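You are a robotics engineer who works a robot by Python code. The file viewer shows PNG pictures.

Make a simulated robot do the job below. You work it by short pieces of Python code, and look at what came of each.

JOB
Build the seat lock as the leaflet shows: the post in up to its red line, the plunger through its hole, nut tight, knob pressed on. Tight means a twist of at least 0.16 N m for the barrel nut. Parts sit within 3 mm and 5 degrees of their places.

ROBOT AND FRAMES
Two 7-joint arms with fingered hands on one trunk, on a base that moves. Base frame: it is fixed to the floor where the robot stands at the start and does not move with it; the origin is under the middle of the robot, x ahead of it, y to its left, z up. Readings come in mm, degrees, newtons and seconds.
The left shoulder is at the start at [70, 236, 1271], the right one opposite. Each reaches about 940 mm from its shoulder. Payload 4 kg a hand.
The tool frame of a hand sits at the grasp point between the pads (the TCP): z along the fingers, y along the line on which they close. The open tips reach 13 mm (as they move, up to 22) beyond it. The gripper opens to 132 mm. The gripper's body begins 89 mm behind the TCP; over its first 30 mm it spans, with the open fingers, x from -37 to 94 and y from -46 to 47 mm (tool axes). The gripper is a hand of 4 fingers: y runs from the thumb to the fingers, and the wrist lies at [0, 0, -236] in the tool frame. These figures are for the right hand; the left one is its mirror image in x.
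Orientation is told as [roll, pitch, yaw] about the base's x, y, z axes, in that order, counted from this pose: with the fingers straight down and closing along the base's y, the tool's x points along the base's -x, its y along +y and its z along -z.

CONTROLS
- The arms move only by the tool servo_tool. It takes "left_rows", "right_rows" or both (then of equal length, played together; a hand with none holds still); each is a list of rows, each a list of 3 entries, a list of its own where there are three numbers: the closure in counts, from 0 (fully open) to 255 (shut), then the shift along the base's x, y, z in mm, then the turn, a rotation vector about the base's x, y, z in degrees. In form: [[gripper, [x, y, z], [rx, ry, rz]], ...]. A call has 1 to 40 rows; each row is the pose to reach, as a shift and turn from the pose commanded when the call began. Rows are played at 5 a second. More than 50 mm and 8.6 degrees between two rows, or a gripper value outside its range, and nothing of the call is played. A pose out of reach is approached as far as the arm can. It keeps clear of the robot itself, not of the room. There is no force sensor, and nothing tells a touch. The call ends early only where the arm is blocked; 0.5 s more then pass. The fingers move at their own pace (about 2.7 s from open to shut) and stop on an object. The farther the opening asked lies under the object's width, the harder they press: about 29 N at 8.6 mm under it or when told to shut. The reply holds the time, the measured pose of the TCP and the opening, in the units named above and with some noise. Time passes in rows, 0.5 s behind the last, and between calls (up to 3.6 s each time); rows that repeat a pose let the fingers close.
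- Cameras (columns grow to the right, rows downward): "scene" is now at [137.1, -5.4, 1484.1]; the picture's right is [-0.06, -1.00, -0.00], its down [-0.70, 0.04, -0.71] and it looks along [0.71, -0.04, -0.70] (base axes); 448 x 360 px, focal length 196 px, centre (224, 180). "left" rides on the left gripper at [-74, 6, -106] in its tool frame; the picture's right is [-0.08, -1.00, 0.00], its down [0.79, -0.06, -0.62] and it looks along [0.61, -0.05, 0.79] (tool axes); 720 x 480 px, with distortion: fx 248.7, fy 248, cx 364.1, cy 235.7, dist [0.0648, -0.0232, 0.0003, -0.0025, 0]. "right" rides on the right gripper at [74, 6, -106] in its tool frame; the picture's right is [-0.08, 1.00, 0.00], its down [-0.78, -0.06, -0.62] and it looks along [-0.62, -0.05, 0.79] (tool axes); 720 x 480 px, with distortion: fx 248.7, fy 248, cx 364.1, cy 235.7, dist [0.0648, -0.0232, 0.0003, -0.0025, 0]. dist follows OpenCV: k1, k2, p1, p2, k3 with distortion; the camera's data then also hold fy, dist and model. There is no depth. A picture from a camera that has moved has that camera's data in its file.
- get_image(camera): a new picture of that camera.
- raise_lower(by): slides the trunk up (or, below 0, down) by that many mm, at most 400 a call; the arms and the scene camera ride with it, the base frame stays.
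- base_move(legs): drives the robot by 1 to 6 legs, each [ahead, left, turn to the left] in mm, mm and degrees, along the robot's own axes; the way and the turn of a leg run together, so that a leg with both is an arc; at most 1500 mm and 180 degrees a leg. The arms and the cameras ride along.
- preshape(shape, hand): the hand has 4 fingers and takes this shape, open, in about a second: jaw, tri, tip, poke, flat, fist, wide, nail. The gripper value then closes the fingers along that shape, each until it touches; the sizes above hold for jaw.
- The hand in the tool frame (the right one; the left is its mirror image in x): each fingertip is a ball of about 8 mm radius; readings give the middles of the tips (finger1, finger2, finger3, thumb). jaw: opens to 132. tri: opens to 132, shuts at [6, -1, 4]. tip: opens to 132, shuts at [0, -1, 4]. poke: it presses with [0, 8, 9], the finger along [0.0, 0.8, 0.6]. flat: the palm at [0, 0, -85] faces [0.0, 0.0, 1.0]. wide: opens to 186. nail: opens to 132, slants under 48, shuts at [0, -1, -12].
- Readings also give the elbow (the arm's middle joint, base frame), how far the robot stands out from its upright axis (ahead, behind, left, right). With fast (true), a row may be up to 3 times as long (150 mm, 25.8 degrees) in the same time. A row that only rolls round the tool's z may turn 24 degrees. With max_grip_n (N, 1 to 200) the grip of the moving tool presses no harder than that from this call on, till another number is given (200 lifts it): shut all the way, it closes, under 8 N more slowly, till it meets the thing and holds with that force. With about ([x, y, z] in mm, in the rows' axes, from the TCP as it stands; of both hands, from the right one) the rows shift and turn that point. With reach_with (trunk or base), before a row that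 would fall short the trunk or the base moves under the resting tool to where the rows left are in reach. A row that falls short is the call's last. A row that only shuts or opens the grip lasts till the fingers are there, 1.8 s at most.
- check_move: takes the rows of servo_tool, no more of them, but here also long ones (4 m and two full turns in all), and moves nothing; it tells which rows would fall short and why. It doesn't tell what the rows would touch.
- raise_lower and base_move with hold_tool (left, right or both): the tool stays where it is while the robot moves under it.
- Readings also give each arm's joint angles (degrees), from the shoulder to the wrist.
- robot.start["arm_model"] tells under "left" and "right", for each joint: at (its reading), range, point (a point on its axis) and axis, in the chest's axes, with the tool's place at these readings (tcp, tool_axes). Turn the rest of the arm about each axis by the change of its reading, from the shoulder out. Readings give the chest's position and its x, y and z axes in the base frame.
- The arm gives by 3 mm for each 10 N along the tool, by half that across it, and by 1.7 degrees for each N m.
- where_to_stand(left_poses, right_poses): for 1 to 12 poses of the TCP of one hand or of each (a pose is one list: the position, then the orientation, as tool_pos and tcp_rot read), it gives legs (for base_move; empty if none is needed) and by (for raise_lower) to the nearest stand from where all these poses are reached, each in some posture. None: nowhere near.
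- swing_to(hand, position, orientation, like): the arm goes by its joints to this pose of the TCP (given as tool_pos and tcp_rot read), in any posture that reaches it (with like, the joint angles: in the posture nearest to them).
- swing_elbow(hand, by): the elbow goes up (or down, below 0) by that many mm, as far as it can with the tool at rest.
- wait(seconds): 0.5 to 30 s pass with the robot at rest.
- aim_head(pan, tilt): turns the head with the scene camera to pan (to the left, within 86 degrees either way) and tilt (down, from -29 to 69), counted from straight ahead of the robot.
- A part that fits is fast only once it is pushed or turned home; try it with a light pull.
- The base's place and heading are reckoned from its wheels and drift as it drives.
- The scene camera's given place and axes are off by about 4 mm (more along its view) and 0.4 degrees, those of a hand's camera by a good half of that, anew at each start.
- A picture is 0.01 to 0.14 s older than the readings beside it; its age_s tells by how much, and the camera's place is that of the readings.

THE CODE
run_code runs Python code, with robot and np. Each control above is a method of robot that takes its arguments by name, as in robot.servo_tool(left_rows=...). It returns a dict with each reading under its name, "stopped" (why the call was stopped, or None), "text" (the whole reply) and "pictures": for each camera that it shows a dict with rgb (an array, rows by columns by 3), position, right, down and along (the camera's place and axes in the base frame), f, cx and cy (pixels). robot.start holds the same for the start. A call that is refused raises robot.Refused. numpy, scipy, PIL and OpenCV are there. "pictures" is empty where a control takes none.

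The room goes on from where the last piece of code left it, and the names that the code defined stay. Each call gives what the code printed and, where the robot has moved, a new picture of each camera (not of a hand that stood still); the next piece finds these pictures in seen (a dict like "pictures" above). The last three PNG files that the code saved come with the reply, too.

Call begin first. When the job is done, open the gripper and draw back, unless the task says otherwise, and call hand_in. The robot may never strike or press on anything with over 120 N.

Request:
begin()

```text
The code runs in /workdir/runs/start0.
time_s: 0.0
left_tool_pos: [396.7, 107.1, 1151.2]
left_tcp_rot: [0.0, 0.1, 0.1]
left_opening: 131.7
left_shape: jaw
left_fingertips: [[-22.9, 74.2, 5.1], [0.0, 73.7, 5.4], [22.7, 74.5, 5.1], [0.1, -76.5, 4.3]]
left_joint angles: [129.2, 31.4, -97.0, 124.1, -82.3, 35.1, -86.9]
left_elbow: [314.5, 392.7, 1465.6]
right_tool_pos: [480.8, -288.3, 1128.2]
right_tcp_rot: [0.1, 0.1, -0.1]
right_opening: 131.7
right_shape: jaw
right_fingertips: [[23.4, 74.6, 5.0], [-0.3, 74.3, 4.7], [-22.7, 73.4, 5.4], [-1.1, -74.9, 3.8]]
right_joint angles: [-24.1, 146.4, 26.9, 114.9, -55.0, 39.2, 63.8]
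right_elbow: [218.6, -416.6, 1528.9]
trunk travel left (down, up): [-750.0, 190.0]
robot x, y, heading: [2.3, 1.2, -0.2]
stands out: [534.0, 288.0, 456.0, 497.0]
chest position: [3.6, 0.0, 1269.0]
chest axes: [[1.0, 0.0, -0.0031], [0.0, 1.0, 0.0004], [0.0031, -0.0004, 1.0]]
head pan, tilt: [-3.3, 44.3]
at 0 s; pictures: scene, right, left
```

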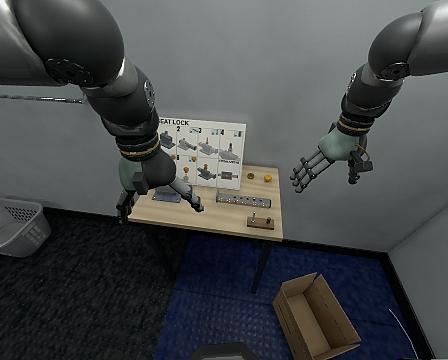

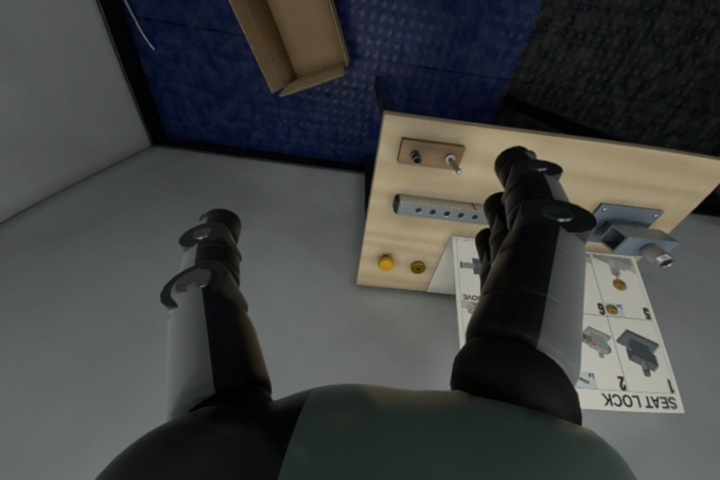

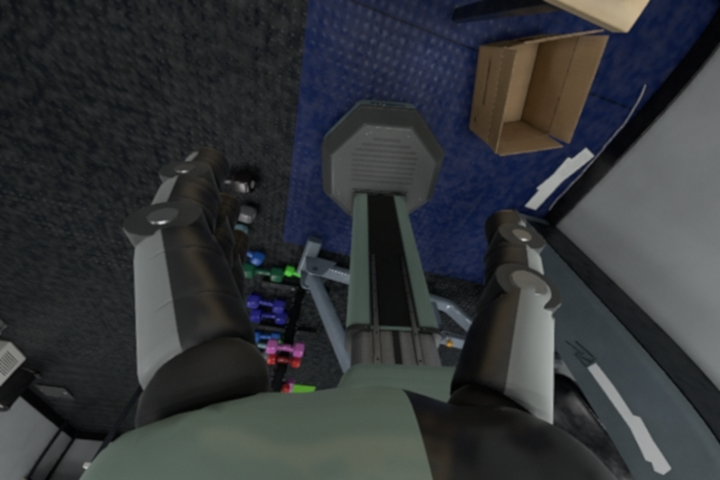

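```python
import numpy as np, cv2
from PIL import Image
s=robot.start
for k,v in s.items():
    if k not in('pictures','text'): print(k,v)
for k,p in s['pictures'].items():
    print(k,{a:b for a,b in p.items() if a!='rgb'})
im=s['pictures']['scene']['rgb']
Image.fromarray(im[100:260,110:310]).resize((1200,960),Image.LANCZOS).save('a.png')
im=s['pictures']['right']['rgb']
Image.fromarray(im[90:430,340:720][::-1,::-1]).resize((1140,1020),Image.LANCZOS).save('b.png')
```

```text
stopped None
time_s 0.0
left_tool_pos [396.7, 107.1, 1151.2]
left_tcp_rot [0.0, 0.1, 0.1]
left_opening 131.7
left_shape jaw
left_fingertips [[-22.9, 74.2, 5.1], [0.0, 73.7, 5.4], [22.7, 74.5, 5.1], [0.1, -76.5, 4.3]]
left_joint angles [129.2, 31.4, -97.0, 124.1, -82.3, 35.1, -86.9]
left_elbow [314.5, 392.7, 1465.6]
right_tool_pos [480.8, -288.3, 1128.2]
right_tcp_rot [0.1, 0.1, -0.1]
right_opening 131.7
right_shape jaw
right_fingertips [[23.4, 74.6, 5.0], [-0.3, 74.3, 4.7], [-22.7, 73.4, 5.4], [-1.1, -74.9, 3.8]]
right_joint angles [-24.1, 146.4, 26.9, 114.9, -55.0, 39.2, 63.8]
right_elbow [218.6, -416.6, 1528.9]
trunk travel left (down, up) [-750.0, 190.0]
robot x, y, heading [2.3, 1.2, -0.2]
stands out [534.0, 288.0, 456.0, 497.0]
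chest position [3.6, 0.0, 1269.0]
chest axes [[1.0, 0.0, -0.0031], [0.0, 1.0, 0.0004], [0.0031, -0.0004, 1.0]]
head pan, tilt [-3.3, 44.3]
arm_model {'left': {'at': [129.21, 31.43, -97.03, 124.12, -82.26, 35.14, -86.95], 'range': [[-66.0, 170.0], [-23.0, 147.0], [-147.0, 147.0], [2.0, 144.0], [-84.0, 84.0], [-115.0, 115.0], [-172.0, 172.0]], 'point': [[66.1, 162.8, 0.4], [66.1, 236.0, 0.4], [134.8, 290.4, 56.8], [310.2, 390.7, 195.7], [342.9, 110.9, 183.2], [388.3, 108.5, 119.2], [388.6, 108.5, 64.2]], 'axis': [[0.0, -1.0, 0.0004], [-0.6346, 0.0003, 0.7729], [-0.6595, -0.5217, -0.5413], [0.5805, 0.1041, -0.8076], [-0.8139, 0.043, -0.5794], [0.0528, 0.9986, -0.0001], [-0.0048, 0.0003, 1.0]], 'slides': [False, False, False, False, False, False, False], 'tcp': [389.4, 108.5, -117.1], 'tool_axes': [[-1.0, -0.0004, -0.0048], [-0.0004, 1.0, -0.0003], [0.0048, -0.0003, -1.0]]}, 'right': {'at': [-24.13, 146.43, 26.94, 114.85, -55.02, 39.18, 63.77], 'range': [[-66.0, 170.0], [-23.0, 147.0], [-147.0, 147.0], [2.0, 144.0], [-84.0, 84.0], [-115.0, 115.0], [-172.0, 172.0]], 'point': [[66.1, -161.7, 0.5], [66.1, -235.0, 0.6], [101.4, -292.6, 80.0], [212.4, -415.1, 261.0], [427.3, -264.8, 157.4], [472.0, -286.7, 96.8], [472.3, -286.7, 41.8]], 'axis': [[0.0, -1.0, 0.0004], [-0.9139, 0.0002, 0.406], [0.3383, -0.5526, 0.7617], [-0.2139, 0.7431, 0.6341], [0.6921, -0.3428, 0.6352], [0.4422, 0.8969, 0.0023], [0.0051, 0.0, -1.0]], 'slides': [False, False, False, False, False, False, False], 'tcp': [473.2, -286.7, -139.6], 'tool_axes': [[-1.0, 0.0002, -0.0051], [0.0002, 1.0, 0.0], [0.0051, 0.0, -1.0]]}}
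scene {'position': array([ 137.1,   -5.4, 1484.1]), 'right': array([-5.800e-02, -9.983e-01, -2.000e-04]), 'down': array([-0.6997,  0.0408, -0.7133]), 'along': array([ 0.7121, -0.0412, -0.7009]), 'f': 195.6, 'cx': 224.0, 'cy': 180.0, 'age_s': 0.114}
right {'position': array([ 406.1, -283.2, 1233.5]), 'right': array([0.0777, 0.997 , 0.    ]), 'down': array([ 0.7859, -0.0612,  0.6153]), 'along': array([ 0.6135, -0.0478, -0.7883]), 'f': 248.7, 'cx': 364.1, 'cy': 235.7, 'fy': 248.0, 'dist': array([ 0.0648, -0.0232,  0.0003, -0.0025,  0.    ]), 'model': 'radial', 'age_s': 0.117}
left {'position': array([ 471.2,  114.4, 1256. ]), 'right': array([ 7.670e-02, -9.971e-01, -7.000e-04]), 'down': array([-0.7843, -0.0608,  0.6174]), 'along': array([-0.6157, -0.0468, -0.7866]), 'f': 248.7, 'cx': 364.1, 'cy': 235.7, 'fy': 248.0, 'dist': array([ 0.0648, -0.0232,  0.0003, -0.0025,  0.    ]), 'model': 'radial', 'age_s': 0.1}
at 0 s; pictures: a.png, b.png
```

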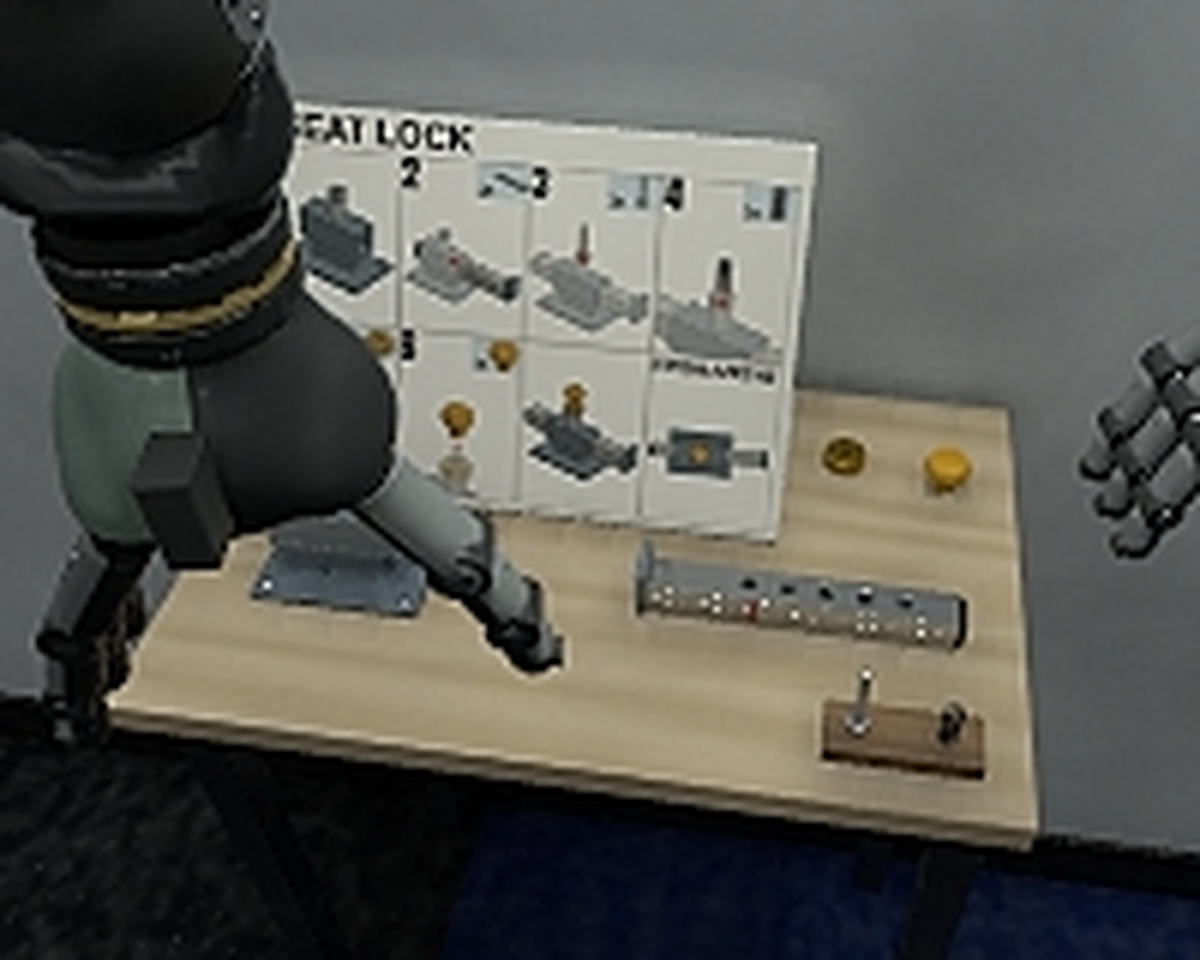

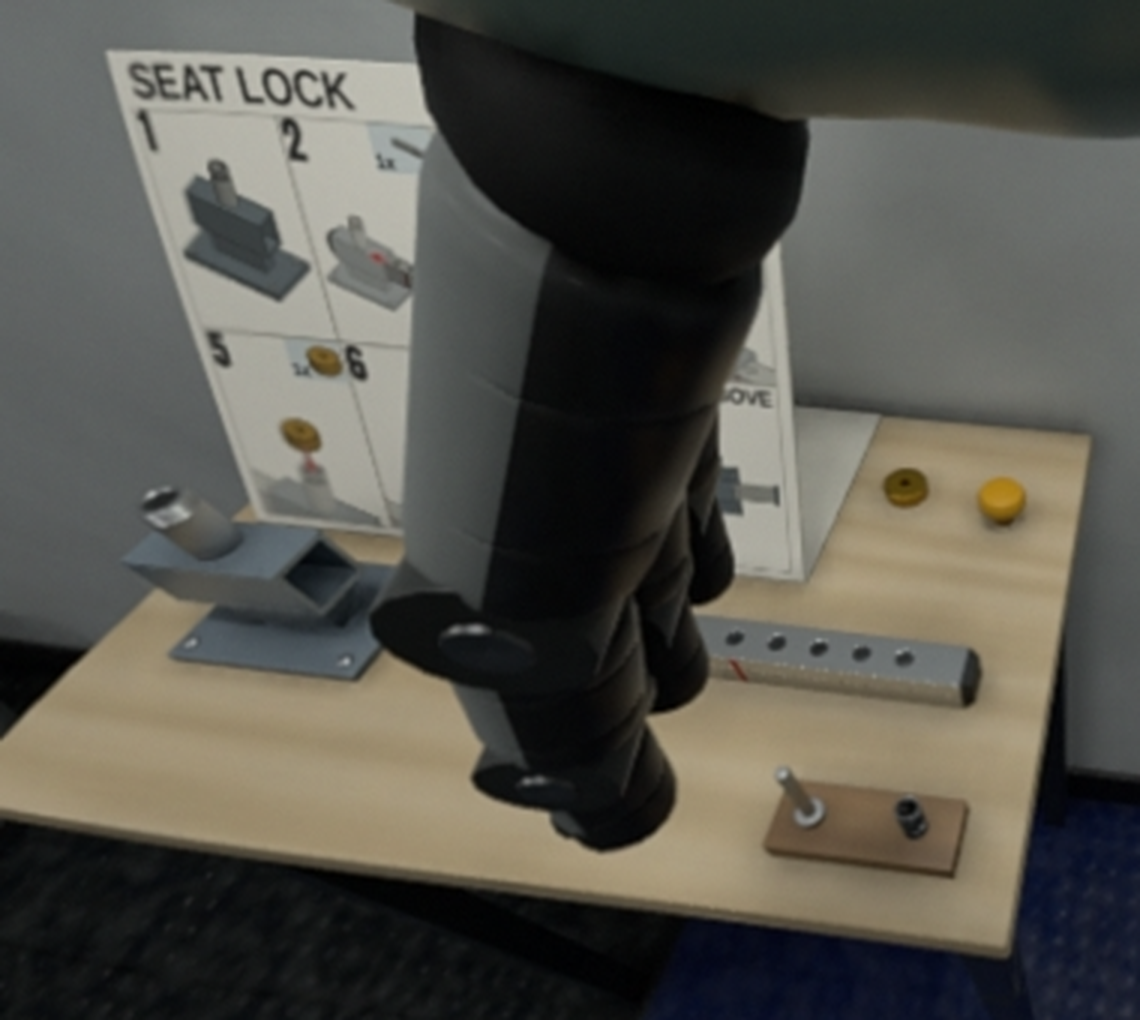

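```python
from scipy.spatial.transform import Rotation as Ro
import time
def ray(p,u,v):
    if 'dist' in p and p['dist'] is not None:
        K=np.array([[p['f'],0,p['cx']],[0,p.get('fy',p['f']),p['cy']],[0,0,1.]])
        xy=cv2.undistortPointsIter(np.array([[[u,v]]],float),K,np.array(p['dist'],float),None,None,(3,100,1e-9))[0,0]
    else: xy=np.array([(u-p['cx'])/p['f'],(v-p['cy'])/p['f']])
    d=np.array(p['along'])+xy[0]*np.array(p['right'])+xy[1]*np.array(p['down'])
    return np.array(p['position'],float),d/np.linalg.norm(d)
def proj(p,X):
    X=np.atleast_2d(np.array(X,float))-np.array(p['position'])
    c=np.stack([X@p['right'],X@p['down'],X@p['along']],1)
    K=np.array([[p['f'],0,p['cx']],[0,p.get('fy',p['f']),p['cy']],[0,0,1.]])
    d=np.array(p['dist'],float) if 'dist' in p else np.zeros(5)
    return cv2.projectPoints(c,np.zeros(3),np.zeros(3),K,d)[0][:,0]
def tri(*obs):
    A=np.zeros((3,3));b=np.zeros(3);rs=[]
    for p,u,v in obs:
        o,d=ray(p,u,v);M=np.eye(3)-np.outer(d,d);A+=M;b+=M@o;rs.append((o,M))
    X=np.linalg.solve(A,b)
    return X,[round(float(np.linalg.norm(M@(X-o))),2) for o,M in rs]
def onz(p,u,v,z):
    o,d=ray(p,u,v);return o+d*(z-o[2])/d[2]
np.set_printoptions(precision=2,suppress=True)
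S0=s['pictures']['scene'];R0=s['pictures']['right']
def sa(x,y): return (S0,110+x/6,100+y/6)
def rb(x,y): return (R0,720-x/3,430-y/3)
for n,a,b in [('knob',(947,465),(1001,495)),('nut',(843,455),(905,485)),('tblFR',(1037,830),(1008,948)),('tblBR',(1008,408),(1090,435)),('plunger top',(866,678),(785,775)),('spring top',(955,710),(907,805)),('postend',(962,620),(972,675)),('plate FL',(250,598),(170,657)),('plate FR',(415,615),(357,680)),('leaf BR',(778,541),(803,580))]:
    print(n,tri(sa(*a),rb(*b)))
```

```text
knob (array([ 825.09, -263.19,  812.45]), [0.42, 0.42])
nut (array([ 859.77, -183.53,  795.43]), [0.3, 0.3])
tblFR (array([ 505.58, -257.08,  788.33]), [1.79, 1.79])
tblBR (array([ 918.24, -342.98,  789.  ]), [0.33, 0.33])
plunger top (array([ 579.85, -148.68,  862.19]), [0.25, 0.25])
spring top (array([ 568.18, -208.12,  838.16]), [0.35, 0.35])
postend (array([ 665.39, -240.  ,  808.26]), [0.33, 0.33])
plate FL (array([728.34, 290.36, 796.96]), [1.04, 1.04])
plate FR (array([704.05, 163.73, 794.5 ]), [0.85, 0.85])
leaf BR (array([ 760.48, -115.78,  799.73]), [0.79, 0.79])
at 0 s; pictures: none, as the robot has not moved
```

```python
RB=np.diag([-1.,1,-1])
def rpy2R(r): return Ro.from_euler('xyz',r,degrees=True).as_matrix()@RB
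def R2rpy(R): return Ro.from_matrix(R@RB).as_euler('xyz',degrees=True)
last=dict(robot.start)
grip={'left':0,'right':0}
cmd={h:(np.array(last[h+'_tool_pos'],float),rpy2R(last[h+'_tcp_rot'])) for h in('left','right')}
def upd(r):
    for k,v in r.items():
        if k not in('pictures',): last[k]=v
    return r
def meas(h): return np.array(last[h+'_tool_pos'],float),rpy2R(last[h+'_tcp_rot'])
def resync(h=None):
    for hh in ([h] if h else ['left','right']): cmd[hh]=meas(hh)
def show(h,r=None):
    print(h,'t',last['time_s'],'pos',last[h+'_tool_pos'],'rot',last[h+'_tcp_rot'],'open',last[h+'_opening'],'J',last[h+'_joint angles'],'stop',last.get('stopped'))
def mkrows(h,pos=None,R=None,g=None,step=30,astep=6,hold=0):
    p0,R0_=cmd[h]
    pos=p0 if pos is None else np.array(pos,float)
    if R is None: R=R0_
    elif np.shape(R)==(3,): R=rpy2R(R)
    g=grip[h] if g is None else g
    rv=Ro.from_matrix(R@R0_.T).as_rotvec(degrees=True);d=pos-p0
    n=int(max(1,np.ceil(np.linalg.norm(d)/step),np.ceil(np.linalg.norm(rv)/astep)))
    rows=[[int(g),(d*i/n).tolist(),(rv*i/n).tolist()] for i in range(1,n+1)]
    rows+= [rows[-1]]*hold
    return rows,pos,R,g
def go(h,pos=None,R=None,g=None,step=30,astep=6,hold=0,quiet=False,**kw):
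    rows,pos,R,g=mkrows(h,pos,R,g,step,astep,hold)
    assert len(rows)<=40,len(rows)
    r=upd(robot.servo_tool(**{h+'_rows':rows},**kw))
    grip[h]=g
    if r['stopped']:
        print('STOPPED',r['stopped']);resync(h)
    else: cmd[h]=(pos,R)
    if not quiet: show(h)
    return r
def chk(h,pos,R):
    rows,_,_,_=mkrows(h,pos,R,None,45,8)
    r=robot.check_move(**{h+'_rows':rows});print(r['text']);return r
def pic(c):
    r=robot.get_image(camera=c);return r['pictures'][c]
def crop(p,box=None,k=3,name='a.png',flip=False):
    im=p['rgb']
    if box: im=im[box[1]:box[3],box[0]:box[2]]
    if flip: im=im[::-1,::-1]
    Image.fromarray(np.ascontiguousarray(im)).resize((int(im.shape[1]*k),int(im.shape[0]*k)),Image.BICUBIC).save(name)
r=go('left',[400,380,1180]);print(r['text'])
chk('right',[620,-20,1060],[0,-35,-11])
```

```text
left t 3.2 pos [399.8, 359.5, 1178.0] rot [0.0, 0.1, 0.1] open 131.7 J [167.5, 53.8, -146.1, 121.3, -84.4, 38.8, -131.8] stop None
time_s: 3.2
left_tool_pos: [399.8, 359.5, 1178.0]
left_tcp_rot: [0.0, 0.1, 0.1]
left_opening: 131.7
left_shape: jaw
left_fingertips: [[-22.9, 74.2, 5.1], [0.0, 73.7, 5.4], [22.7, 74.5, 5.1], [0.1, -76.5, 4.3]]
left_joint angles: [167.5, 53.8, -146.1, 121.3, -84.4, 38.8, -131.8]
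left_elbow: [140.6, 507.6, 1481.4]
left hand out of reach, approached as far as the arm can: row 10 (row 10: joint 3, 5 at its end (1 is at the shoulder); short by 21.0 mm and 0.0 degrees)
right_tool_pos: [480.2, -287.0, 1127.5]
right_tcp_rot: [0.1, 0.1, -0.1]
right_opening: 131.7
right_shape: jaw
right_fingertips: [[23.4, 74.6, 5.0], [-0.3, 74.3, 4.7], [-22.7, 73.4, 5.4], [-1.1, -74.9, 3.8]]
right_joint angles: [-24.2, 146.5, 26.9, 114.7, -55.0, 39.3, 63.6]
right_elbow: [218.2, -415.0, 1530.9]
left joints allow a turn about the tool's z of: [40.0, -300.0]
trunk travel left (down, up): [-750.0, 190.0]
robot x, y, heading: [2.3, 1.2, -0.2]
stands out: [534.0, 288.0, 590.0, 496.0]
chest position: [3.6, 0.3, 1270.3]
chest axes: [[1.0, 0.0, -0.0026], [0.0, 1.0, -0.0003], [0.0026, 0.0003, 1.0]]
head pan, tilt: [-3.3, 44.3]
right hand would fall short: row 4, 5, 6, 7 (row 4: joint 2, 5 at its end (1 is at the shoulder); short by 20.0 mm and 2.0 degrees; another posture of the arm reaches the last pose; with reach_with the robot looks for a place from which the rows are in reach)
right fingertips at the last pose, as now bent (base frame): [[617.0, 57.0, 1043.0], [635.0, 53.0, 1056.0], [653.0, 50.0, 1069.0], [606.0, -93.0, 1057.0]]
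at 3 s; pictures: scene, left
```

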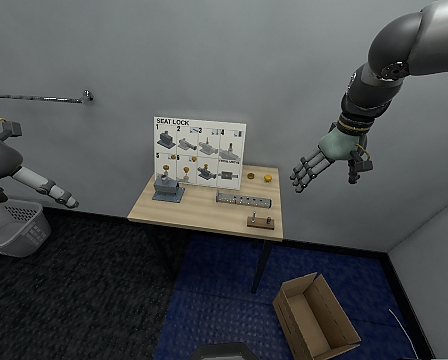

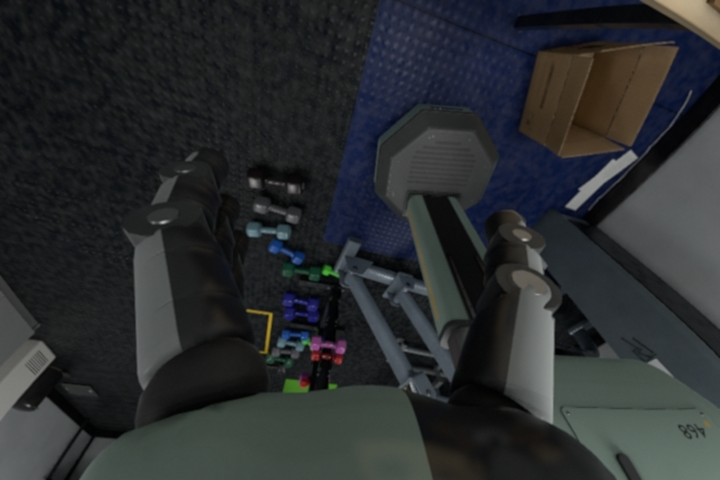

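```python
resync('left')
AM=robot.start['arm_model']
def fk(h,q,full=False):
    m=AM[h];R=np.eye(3);t=np.zeros(3);pts=[];axs=[]
    for i in range(7):
        a=np.array(m['axis'][i]);a=a/np.linalg.norm(a);p=np.array(m['point'][i])
        pts.append(R@p+t);axs.append(R@a)
        Ri=Ro.from_rotvec(a*np.radians(q[i]-m['at'][i])).as_matrix()
        t=t+R@(p-Ri@p);R=R@Ri
    P=R@np.array(m['tcp'])+t;T=R@np.array(m['tool_axes']).T
    return (P,T,np.array(pts),np.array(axs)) if full else (P,T)
def chest(): return np.array(last['chest position'],float),np.array(last['chest axes'],float).T
for h in('left','right'):
    P,T=fk(h,last[h+'_joint angles']);c,C=chest();print(c+C@P,R2rpy(C@T),last[h+'_tool_pos'])
def ik(h,P,T,q0,iters=60,center=0.15):
    rg=np.array(AM[h]['range']);q=np.clip(np.array(q0,float),rg[:,0],rg[:,1]);mid=rg.mean(1);hw=(rg[:,1]-rg[:,0])/2
    for it in range(iters):
        p,t,pts,axs=fk(h,q,True)
        e=np.r_[(P-p)/300,Ro.from_matrix(T@t.T).as_rotvec()]
        J=np.vstack([np.cross(axs,p-pts).T/300,axs.T])
        Jp=J.T@np.linalg.inv(J@J.T+1e-4*np.eye(6))
        x=(q-mid)/hw
        dq=Jp@e+(np.eye(7)-Jp@J)@(-center*x**5/np.radians(hw))*(it<iters-8)
        n=np.abs(dq).max()
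        if n>0.4:dq*=0.4/n
        q=np.clip(q+np.degrees(dq),rg[:,0],rg[:,1])
    p,t=fk(h,q)
    return q,np.linalg.norm(P-p),np.degrees(np.linalg.norm(Ro.from_matrix(T@t.T).as_rotvec())),np.minimum(q-rg[:,0],rg[:,1]-q).min()
rng=np.random.default_rng(0)
def sols(h,pos,R,c=None,C=None,n=14,pr=True):
    if np.shape(R)==(3,):R=rpy2R(R)
    c0,C0=chest();c=c0 if c is None else np.array(c,float);C=C0 if C is None else C
    P=C.T@(np.array(pos)-c);T=C.T@R;rg=np.array(AM[h]['range']);out=[]
    for i in range(n):
        q,e,ea,m=ik(h,P,T,rg[:,0]+(rg[:,1]-rg[:,0])*rng.uniform(.1,.9,7))
        if e<1 and ea<.3 and all(np.abs(q-o[0]).max()>20 for o in out): out.append((q,m))
    out.sort(key=lambda o:-o[1])
    if pr:
        for q,m in out: print(np.round(q),'margin',round(m),'elbow',np.round(c+C@fk(h,q,True)[2][3]))
    return out
t=time.time()
sols('right',[620,-20,1060],[0,-35,-11]);print(time.time()-t)
print(AM['right']['range'])
im=seen['scene']['rgb'] if 'seen' in globals() else None
crop(pic('scene'),(120,105,300,250),6)
```

```text
[ 396.18  359.73 1179.48] [ 0.08 -0.03  0.03] [399.8, 359.5, 1178.0]
[ 476.8  -286.55 1129.55] [ 0.   -0.06  0.07] [480.2, -287.0, 1127.5]
[ 123.    3. -121.   99.  -65.   -6.  105.] margin 19 elbow [ 371. -225. 1446.]
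[  38.   -6.  -30.  104.  -21. -114.  -31.] margin 1 elbow [ 303. -185. 1016.]
1.020928144454956
[[-66.0, 170.0], [-23.0, 147.0], [-147.0, 147.0], [2.0, 144.0], [-84.0, 84.0], [-115.0, 115.0], [-172.0, 172.0]]
at 3 s; pictures: a.png
```

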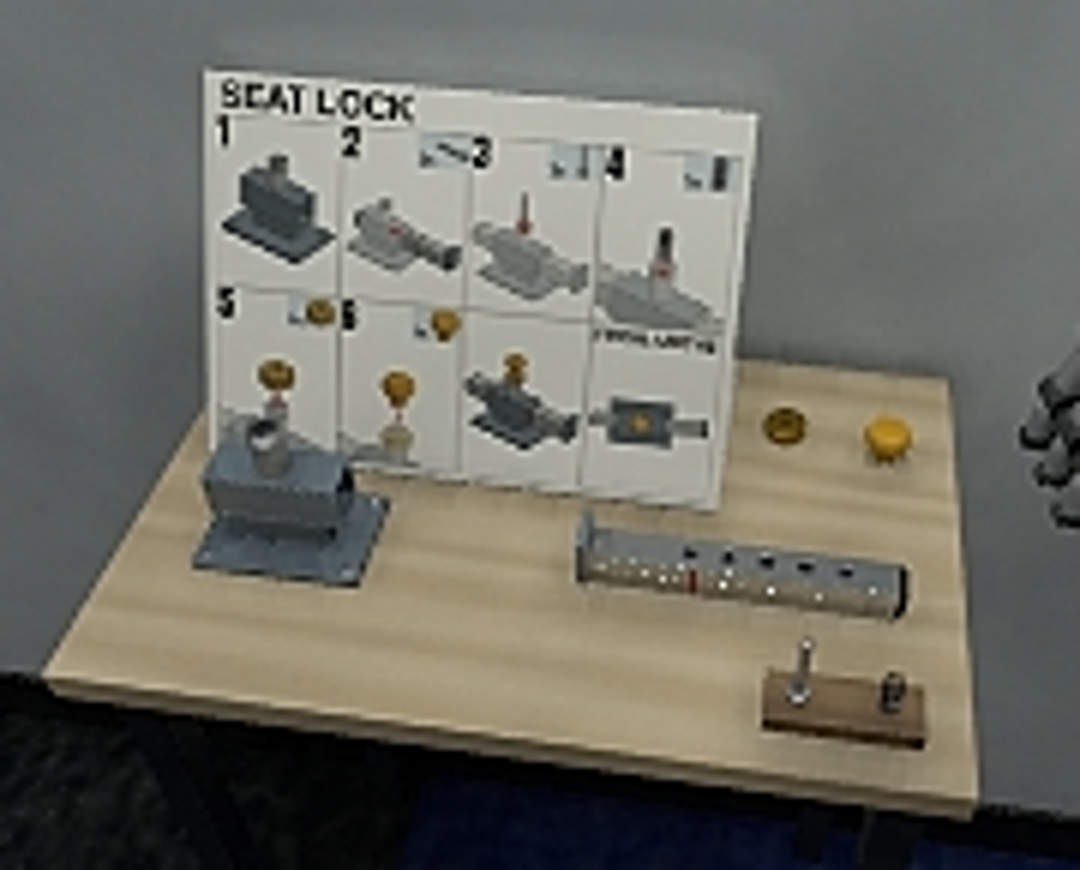

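```python
S1=pic('scene')
for n,(x,y) in dict(FL=(45,672),FR=(978,795),BR=(948,378),leafBR=(720,508),plFL=(192,565),plFR=(357,582),plBR=(390,497),postL=(580,580),postR=(900,615)).items():
    print(n,onz(S1,120+x/6,105+y/6,792))
for dz in(-250,-380):
  print('dz',dz)
  for x in(350,450,550,650):
    row=[]
    for y in(-450,-300,-150,0,150):
        o=sols('right',[x,y,dz],[0,0,0],c=[0,0,0],C=np.eye(3),n=4,pr=False)
        row.append('%3d %s'%(o[0][1],np.round(o[0][0]).astype(int).tolist()) if o else '---')
    print(x,' | '.join(row))
```

```text
FL [640.17 375.03 792.  ]
FR [ 508.28 -255.78  792.  ]
BR [ 915.11 -341.08  792.  ]
leafBR [ 769.14 -118.37  792.  ]
plFL [733.44 291.58 792.  ]
plFR [709.4  163.91 792.  ]
plBR [796.5  146.45 792.  ]
postL [701.64  -4.13 792.  ]
postR [ 655.05 -238.18  792.  ]
dz -250
350  16 [-1, 123, -11, 128, -60, 19, 40] |   3 [134, 65, -127, 140, -80, 14, 71] |   4 [124, 37, -115, 140, -67, 15, 100] |  18 [122, 10, -108, 125, -61, 19, 115] |   9 [121, -14, -105, 101, -62, 25, 116]
450  18 [-26, 129, 9, 110, -57, 24, 40] |   9 [128, 54, -127, 120, -75, 16, 61] |  17 [123, 32, -120, 120, -67, 19, 84] |  21 [120, 9, -115, 107, -62, 23, 97] |   8 [117, -15, -112, 82, -65, 30, 99]
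550   9 [128, 1, 138, 91, 41, 38, 89] |   3 [-51, 144, 38, 98, -60, 27, 55] | --- |  19 [117, 3, -120, 84, -65, 29, 80] |   0 [113, -23, -123, 55, -67, 41, 80]
650   7 [110, 32, -135, 47, -77, 35, 12] |  11 [113, 26, -130, 65, -72, 31, 36] | --- |  12 [109, -10, -130, 47, -70, 43, 58] | ---
dz -380
350  21 [-26, 112, -4, 123, -53, 1, 37] |   9 [113, 62, -135, 134, -65, -8, 66] | --- |  21 [102, 6, -116, 119, -63, -1, 110] | ---
450   7 [118, 2, 139, 107, 35, 15, 77] |  13 [102, 56, -119, 114, -70, -1, 57] |  17 [101, 32, -118, 114, -66, 0, 80] |  21 [102, 7, -117, 102, -63, 7, 93] |   7 [97, -16, -113, 76, -67, 13, 93]
550   8 [92, 57, -107, 78, -76, 5, 21] |   4 [114, -18, 143, 96, 43, 19, 105] |  16 [99, 26, -117, 91, -67, 8, 65] |  14 [96, 4, -113, 77, -70, 11, 73] | ---
650  13 [92, 7, 121, 41, 70, 25, 128] |  17 [97, 28, -123, 60, -67, 20, 35] |  11 [93, 14, -114, 57, -72, 15, 45] |  11 [93, -11, -125, 38, -69, 29, 54] | ---
at 3 s; pictures: none, as the robot has not moved
```

```python
r=upd(robot.base_move(legs=[[0,0,-11.6],[215,340,0]]));print(r['text']);resync()
r=upd(robot.aim_head(pan=-5,tilt=50))
```

```text
time_s: 7.1
left_tool_pos: [743.4, 558.1, 1177.1]
left_tcp_rot: [0.0, 0.1, -11.7]
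left_opening: 131.7
left_shape: jaw
left_fingertips: [[-22.9, 74.2, 5.1], [0.0, 73.7, 5.4], [22.7, 74.5, 5.1], [0.1, -76.5, 4.3]]
left_joint angles: [167.5, 53.9, -146.1, 121.3, -84.4, 38.8, -131.8]
left_elbow: [521.7, 754.9, 1476.8]
right_tool_pos: [690.6, -90.9, 1127.9]
right_tcp_rot: [0.0, 0.1, -11.8]
right_opening: 131.7
right_shape: jaw
right_fingertips: [[23.4, 74.6, 5.0], [-0.3, 74.3, 4.7], [-22.7, 73.4, 5.4], [-1.1, -74.9, 3.8]]
right_joint angles: [-24.2, 146.5, 26.9, 114.7, -55.0, 39.3, 63.6]
right_elbow: [407.5, -161.9, 1530.5]
trunk travel left (down, up): [-749.0, 191.0]
robot x, y, heading: [274.2, 288.0, -11.9]
stands out: [534.0, 288.0, 591.0, 496.0]
chest position: [282.0, 288.6, 1270.0]
chest axes: [[0.979, -0.204, -0.0028], [0.204, 0.979, -0.0006], [0.0028, 0.0, 1.0]]
head pan, tilt: [-3.3, 44.3]
at 8 s; pictures: scene, right, left
```

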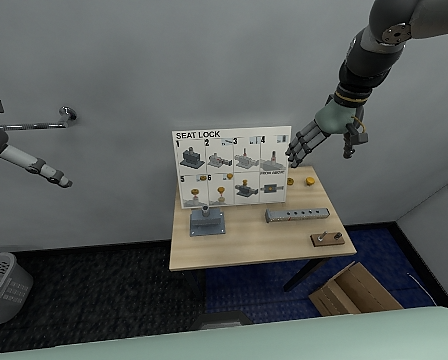

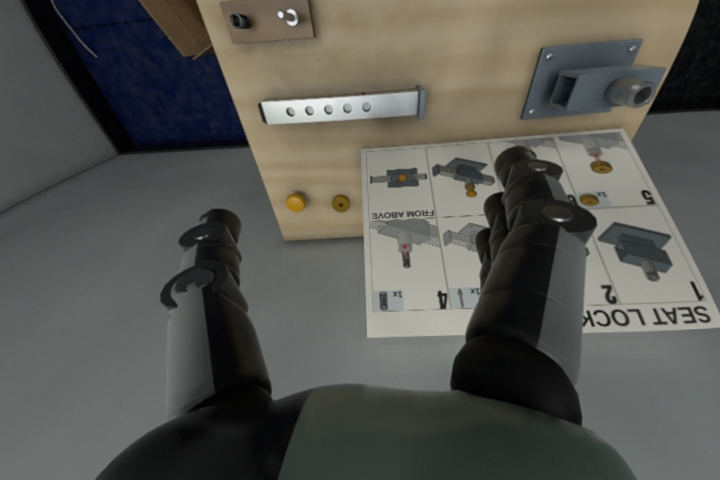

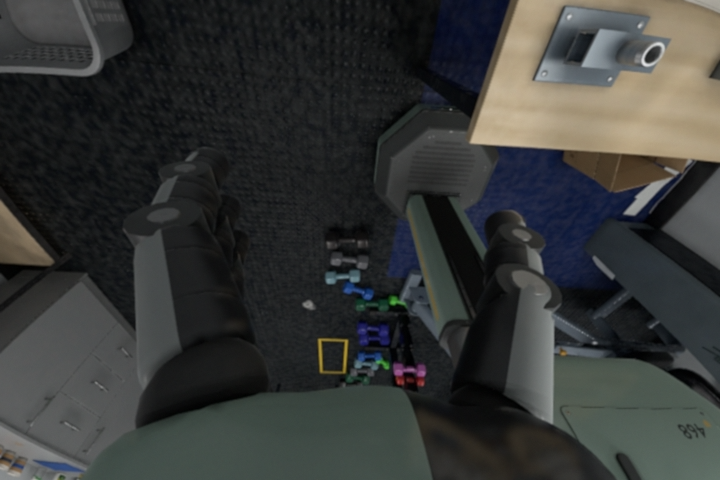

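```python
LO=np.array([274.2,288.,0]);LR=Ro.from_euler('z',-11.8,degrees=True).as_matrix()
def toL(p): return LR.T@(np.array(p,float)-LO)
def toB(p): return LR@np.array(p,float)+LO
def picL(p):
    q=dict(p);q['position']=toL(p['position'])
    for k in('right','down','along'): q[k]=LR.T@np.array(p[k])
    return q
def pic(c):
    r=upd(robot.get_image(camera=c));return picL(r['pictures'][c])
def meas(h): return toL(last[h+'_tool_pos']),LR.T@rpy2R(last[h+'_tcp_rot'])
def chest(): return toL(last['chest position']),LR.T@np.array(last['chest axes'],float).T
def show(h):
    p,R=meas(h);print(h,'t',last['time_s'],'pos',p,'rot',R2rpy(R),'open',last[h+'_opening'],'J',last[h+'_joint angles'])
def mkrows(h,pos=None,R=None,g=None,step=30,astep=6,hold=0):
    p0,R0_=cmd[h]
    pos=p0 if pos is None else np.array(pos,float)
    if R is None: R=R0_
    elif np.shape(R)==(3,): R=rpy2R(R)
    g=grip[h] if g is None else g
    rv=LR@Ro.from_matrix(R@R0_.T).as_rotvec(degrees=True);d=LR@(pos-p0)
    n=int(max(1,np.ceil(np.linalg.norm(d)/step-1e-6),np.ceil(np.linalg.norm(rv)/astep-1e-6)))
    rows=[[int(g),(d*i/n).tolist(),(rv*i/n).tolist()] for i in range(1,n+1)]
    rows+= [rows[-1]]*hold
    return rows,pos,R,g
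STD=('time_s','left_tool','left_tcp','left_open','left_shape','left_finger','left_joint','left_elbow','right_tool','right_tcp','right_open','right_shape','right_finger','right_joint','right_elbow','trunk travel','robot x','stands out','chest','head pan','left joints allow','right joints allow')
def extra(r): return [l for l in r['text'].split('\n') if not l.startswith(STD)]
def go(h,pos=None,R=None,g=None,step=30,astep=6,hold=0,quiet=False,**kw):
    rows,pos,R,g=mkrows(h,pos,R,g,step,astep,hold)
    assert len(rows)<=40,len(rows)
    r=upd(robot.servo_tool(**{h+'_rows':rows},**kw))
    grip[h]=g;ex=extra(r)
    if ex: print('NOTE',ex)
    if r['stopped'] or any('out of reach' in e for e in ex):
        print('STOPPED',r['stopped']);resync(h);r['bad']=True
    else: cmd[h]=(pos,R);r['bad']=False
    if not quiet: show(h)
    return r
def swing(h,pos,R,like=None):
    if np.shape(R)==(3,):R=rpy2R(R)
    kw={} if like is None else {'like':[float(x) for x in like]}
    r=upd(robot.swing_to(hand=h,position=toB(pos).tolist(),orientation=R2rpy(LR@R).tolist(),**kw));print(extra(r),r['stopped']);resync(h);show(h);return r
resync();show('left');show('right');print(chest())
S2=pic('scene');R2=pic('right');L2=pic('left')
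crop(S2,(160,115,360,280),6,'a.png');crop(R2,(200,0,720,350),2.5,'b.png',True)
print('leaf TR',tri((S2,291,126),(R2,367,337)))
print('leaf BR',tri((S2,287,197),(R2,362,150)))
print('leaf BL',tri((S2,182,208),(R2,623,129)))
print('barrel top',tri((R2,642,94),(L2,653,53),(S2,206,208)))
```

```text
left t 8.2 pos [ 404.23  359.97 1177.1 ] rot [0.  0.1 0.1] open 131.7 J [167.5, 53.8, -146.1, 121.3, -84.4, 38.8, -131.8]
right t 8.2 pos [ 485.07 -286.15 1127.8 ] rot [-0.   0.1 -0. ] open 131.7 J [-24.2, 146.5, 26.9, 114.7, -55.0, 39.3, 63.6]
(array([   7.36,    1.95, 1270.  ]), array([[ 1., -0.,  0.],
       [ 0.,  1.,  0.],
       [-0., -0.,  1.]]))
leaf TR (array([ 721.25, -301.36, 1053.95]), [0.1, 0.1])
leaf BR (array([ 547.86, -291.58,  845.19]), [5.07, 5.07])
leaf BL (array([562.8 , 125.65, 802.38]), [1.4, 1.4])
barrel top (array([487.21,  24.58, 910.59]), [1.02, 0.28, 1.19])
at 8 s; pictures: a.png, b.png
```

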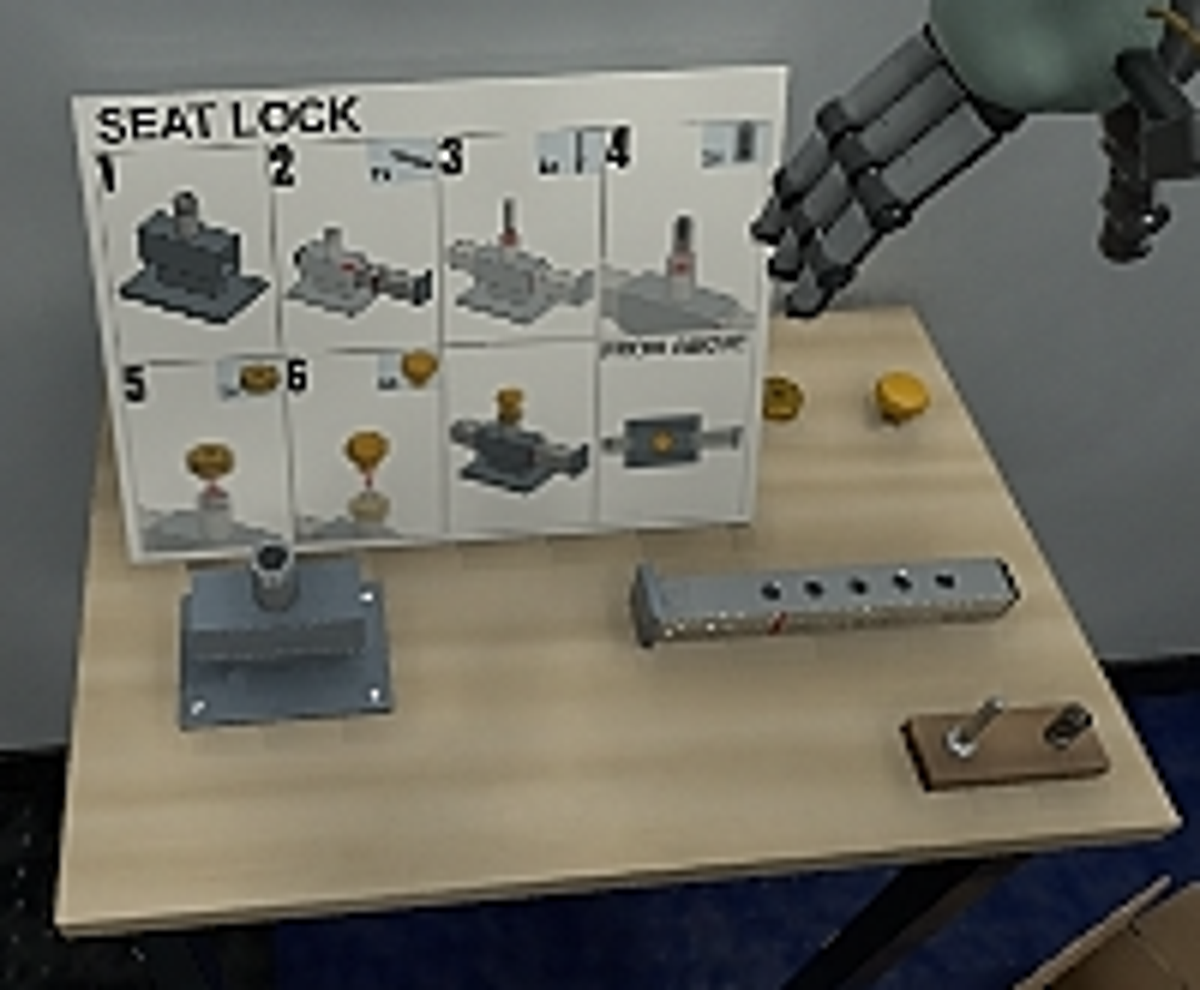

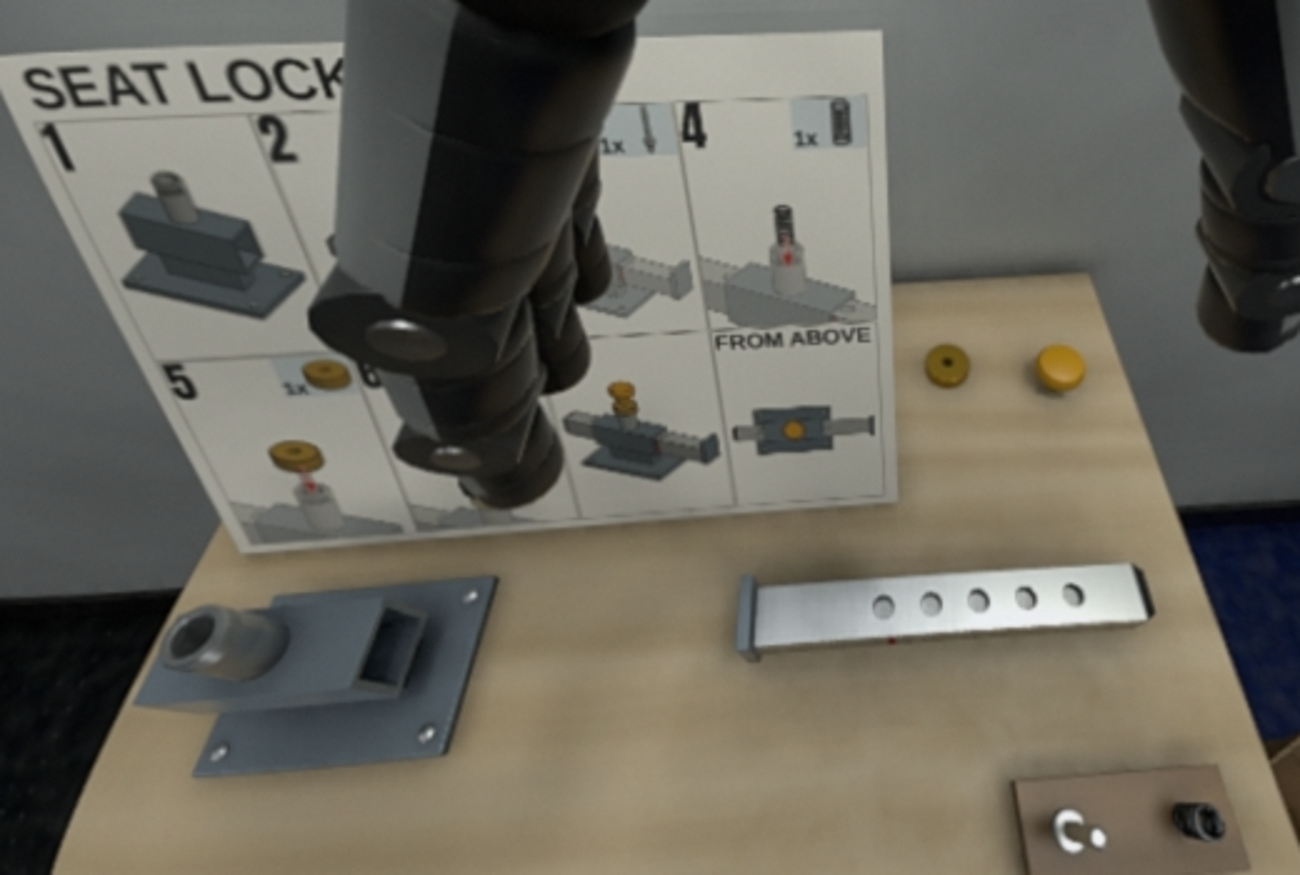

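```python
o=sols('right',[470,-120,1120],[0,-15,0])
r=swing('right',[470,-120,1120],[0,-15,0],like=[120,15,-115,105,-62,15,95])
```

```text
[ 137.   30. -115.  126.  -68.   18.   93.] margin 16 elbow [ 297. -384. 1492.]
[] None
right t 15.5 pos [ 470.48 -121.46 1119.2 ] rot [  0.2 -15.   -0.1] open 131.7 J [138.4, 30.3, -115.8, 127.1, -66.3, 18.0, 94.1]
at 16 s; pictures: scene, right
```

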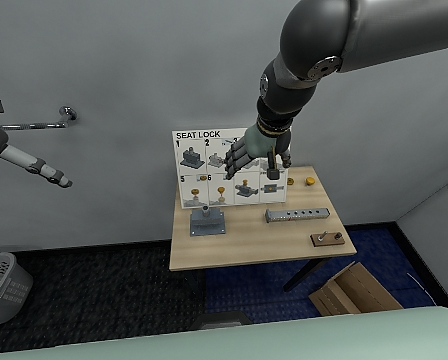

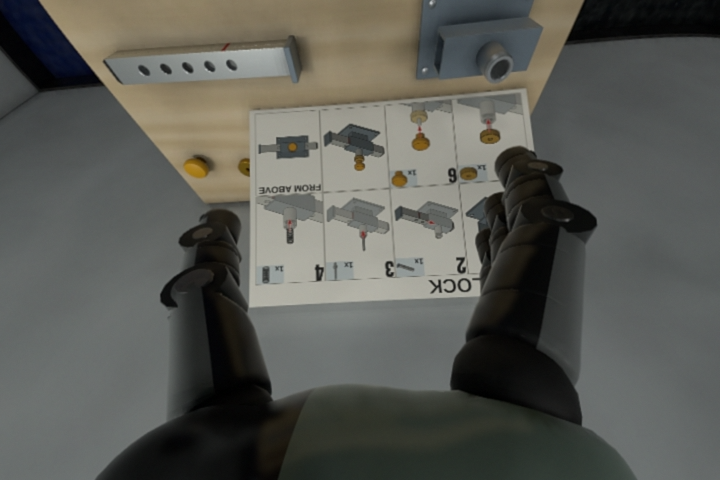

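```python
go('right',[560,-20,1060],[0,-20,0])
go('right',[600,-10,1010],[0,-20,0])
P1=pic('right');crop(P1,(230,20,520,330),4,'a.png',True)
go('right',[600,-190,1010],[0,-20,0])
P2=pic('right');crop(P2,(230,20,520,330),4,'b.png',True)
go('right',[555,-190,930],[0,-20,0])
P3=pic('right');crop(P3,(230,20,520,330),4,'c.png',True)
```

```text
right t 17.1 pos [ 559.72  -16.08 1059.8 ] rot [ -0.4 -20.    0. ] open 131.7 J [125.7, 9.9, -118.2, 105.9, -62.0, 8.1, 94.1]
right t 18.2 pos [ 598.56   -8.37 1010.4 ] rot [ -0.5 -19.9   0.1] open 131.7 J [119.4, 5.9, -122.4, 96.7, -58.1, 5.6, 89.6]
right t 20.0 pos [ 597.67 -186.01 1010.6 ] rot [ -0.4 -20.    0.1] open 131.7 J [119.7, 34.7, -124.3, 109.3, -60.5, -1.8, 71.6]
right t 21.4 pos [ 554.07 -188.07  930.9 ] rot [ -0.4 -20.    0. ] open 131.7 J [109.3, 37.4, -123.8, 115.7, -59.0, -14.9, 74.4]
at 21 s; pictures: scene, right, a.png, b.png, c.png
```

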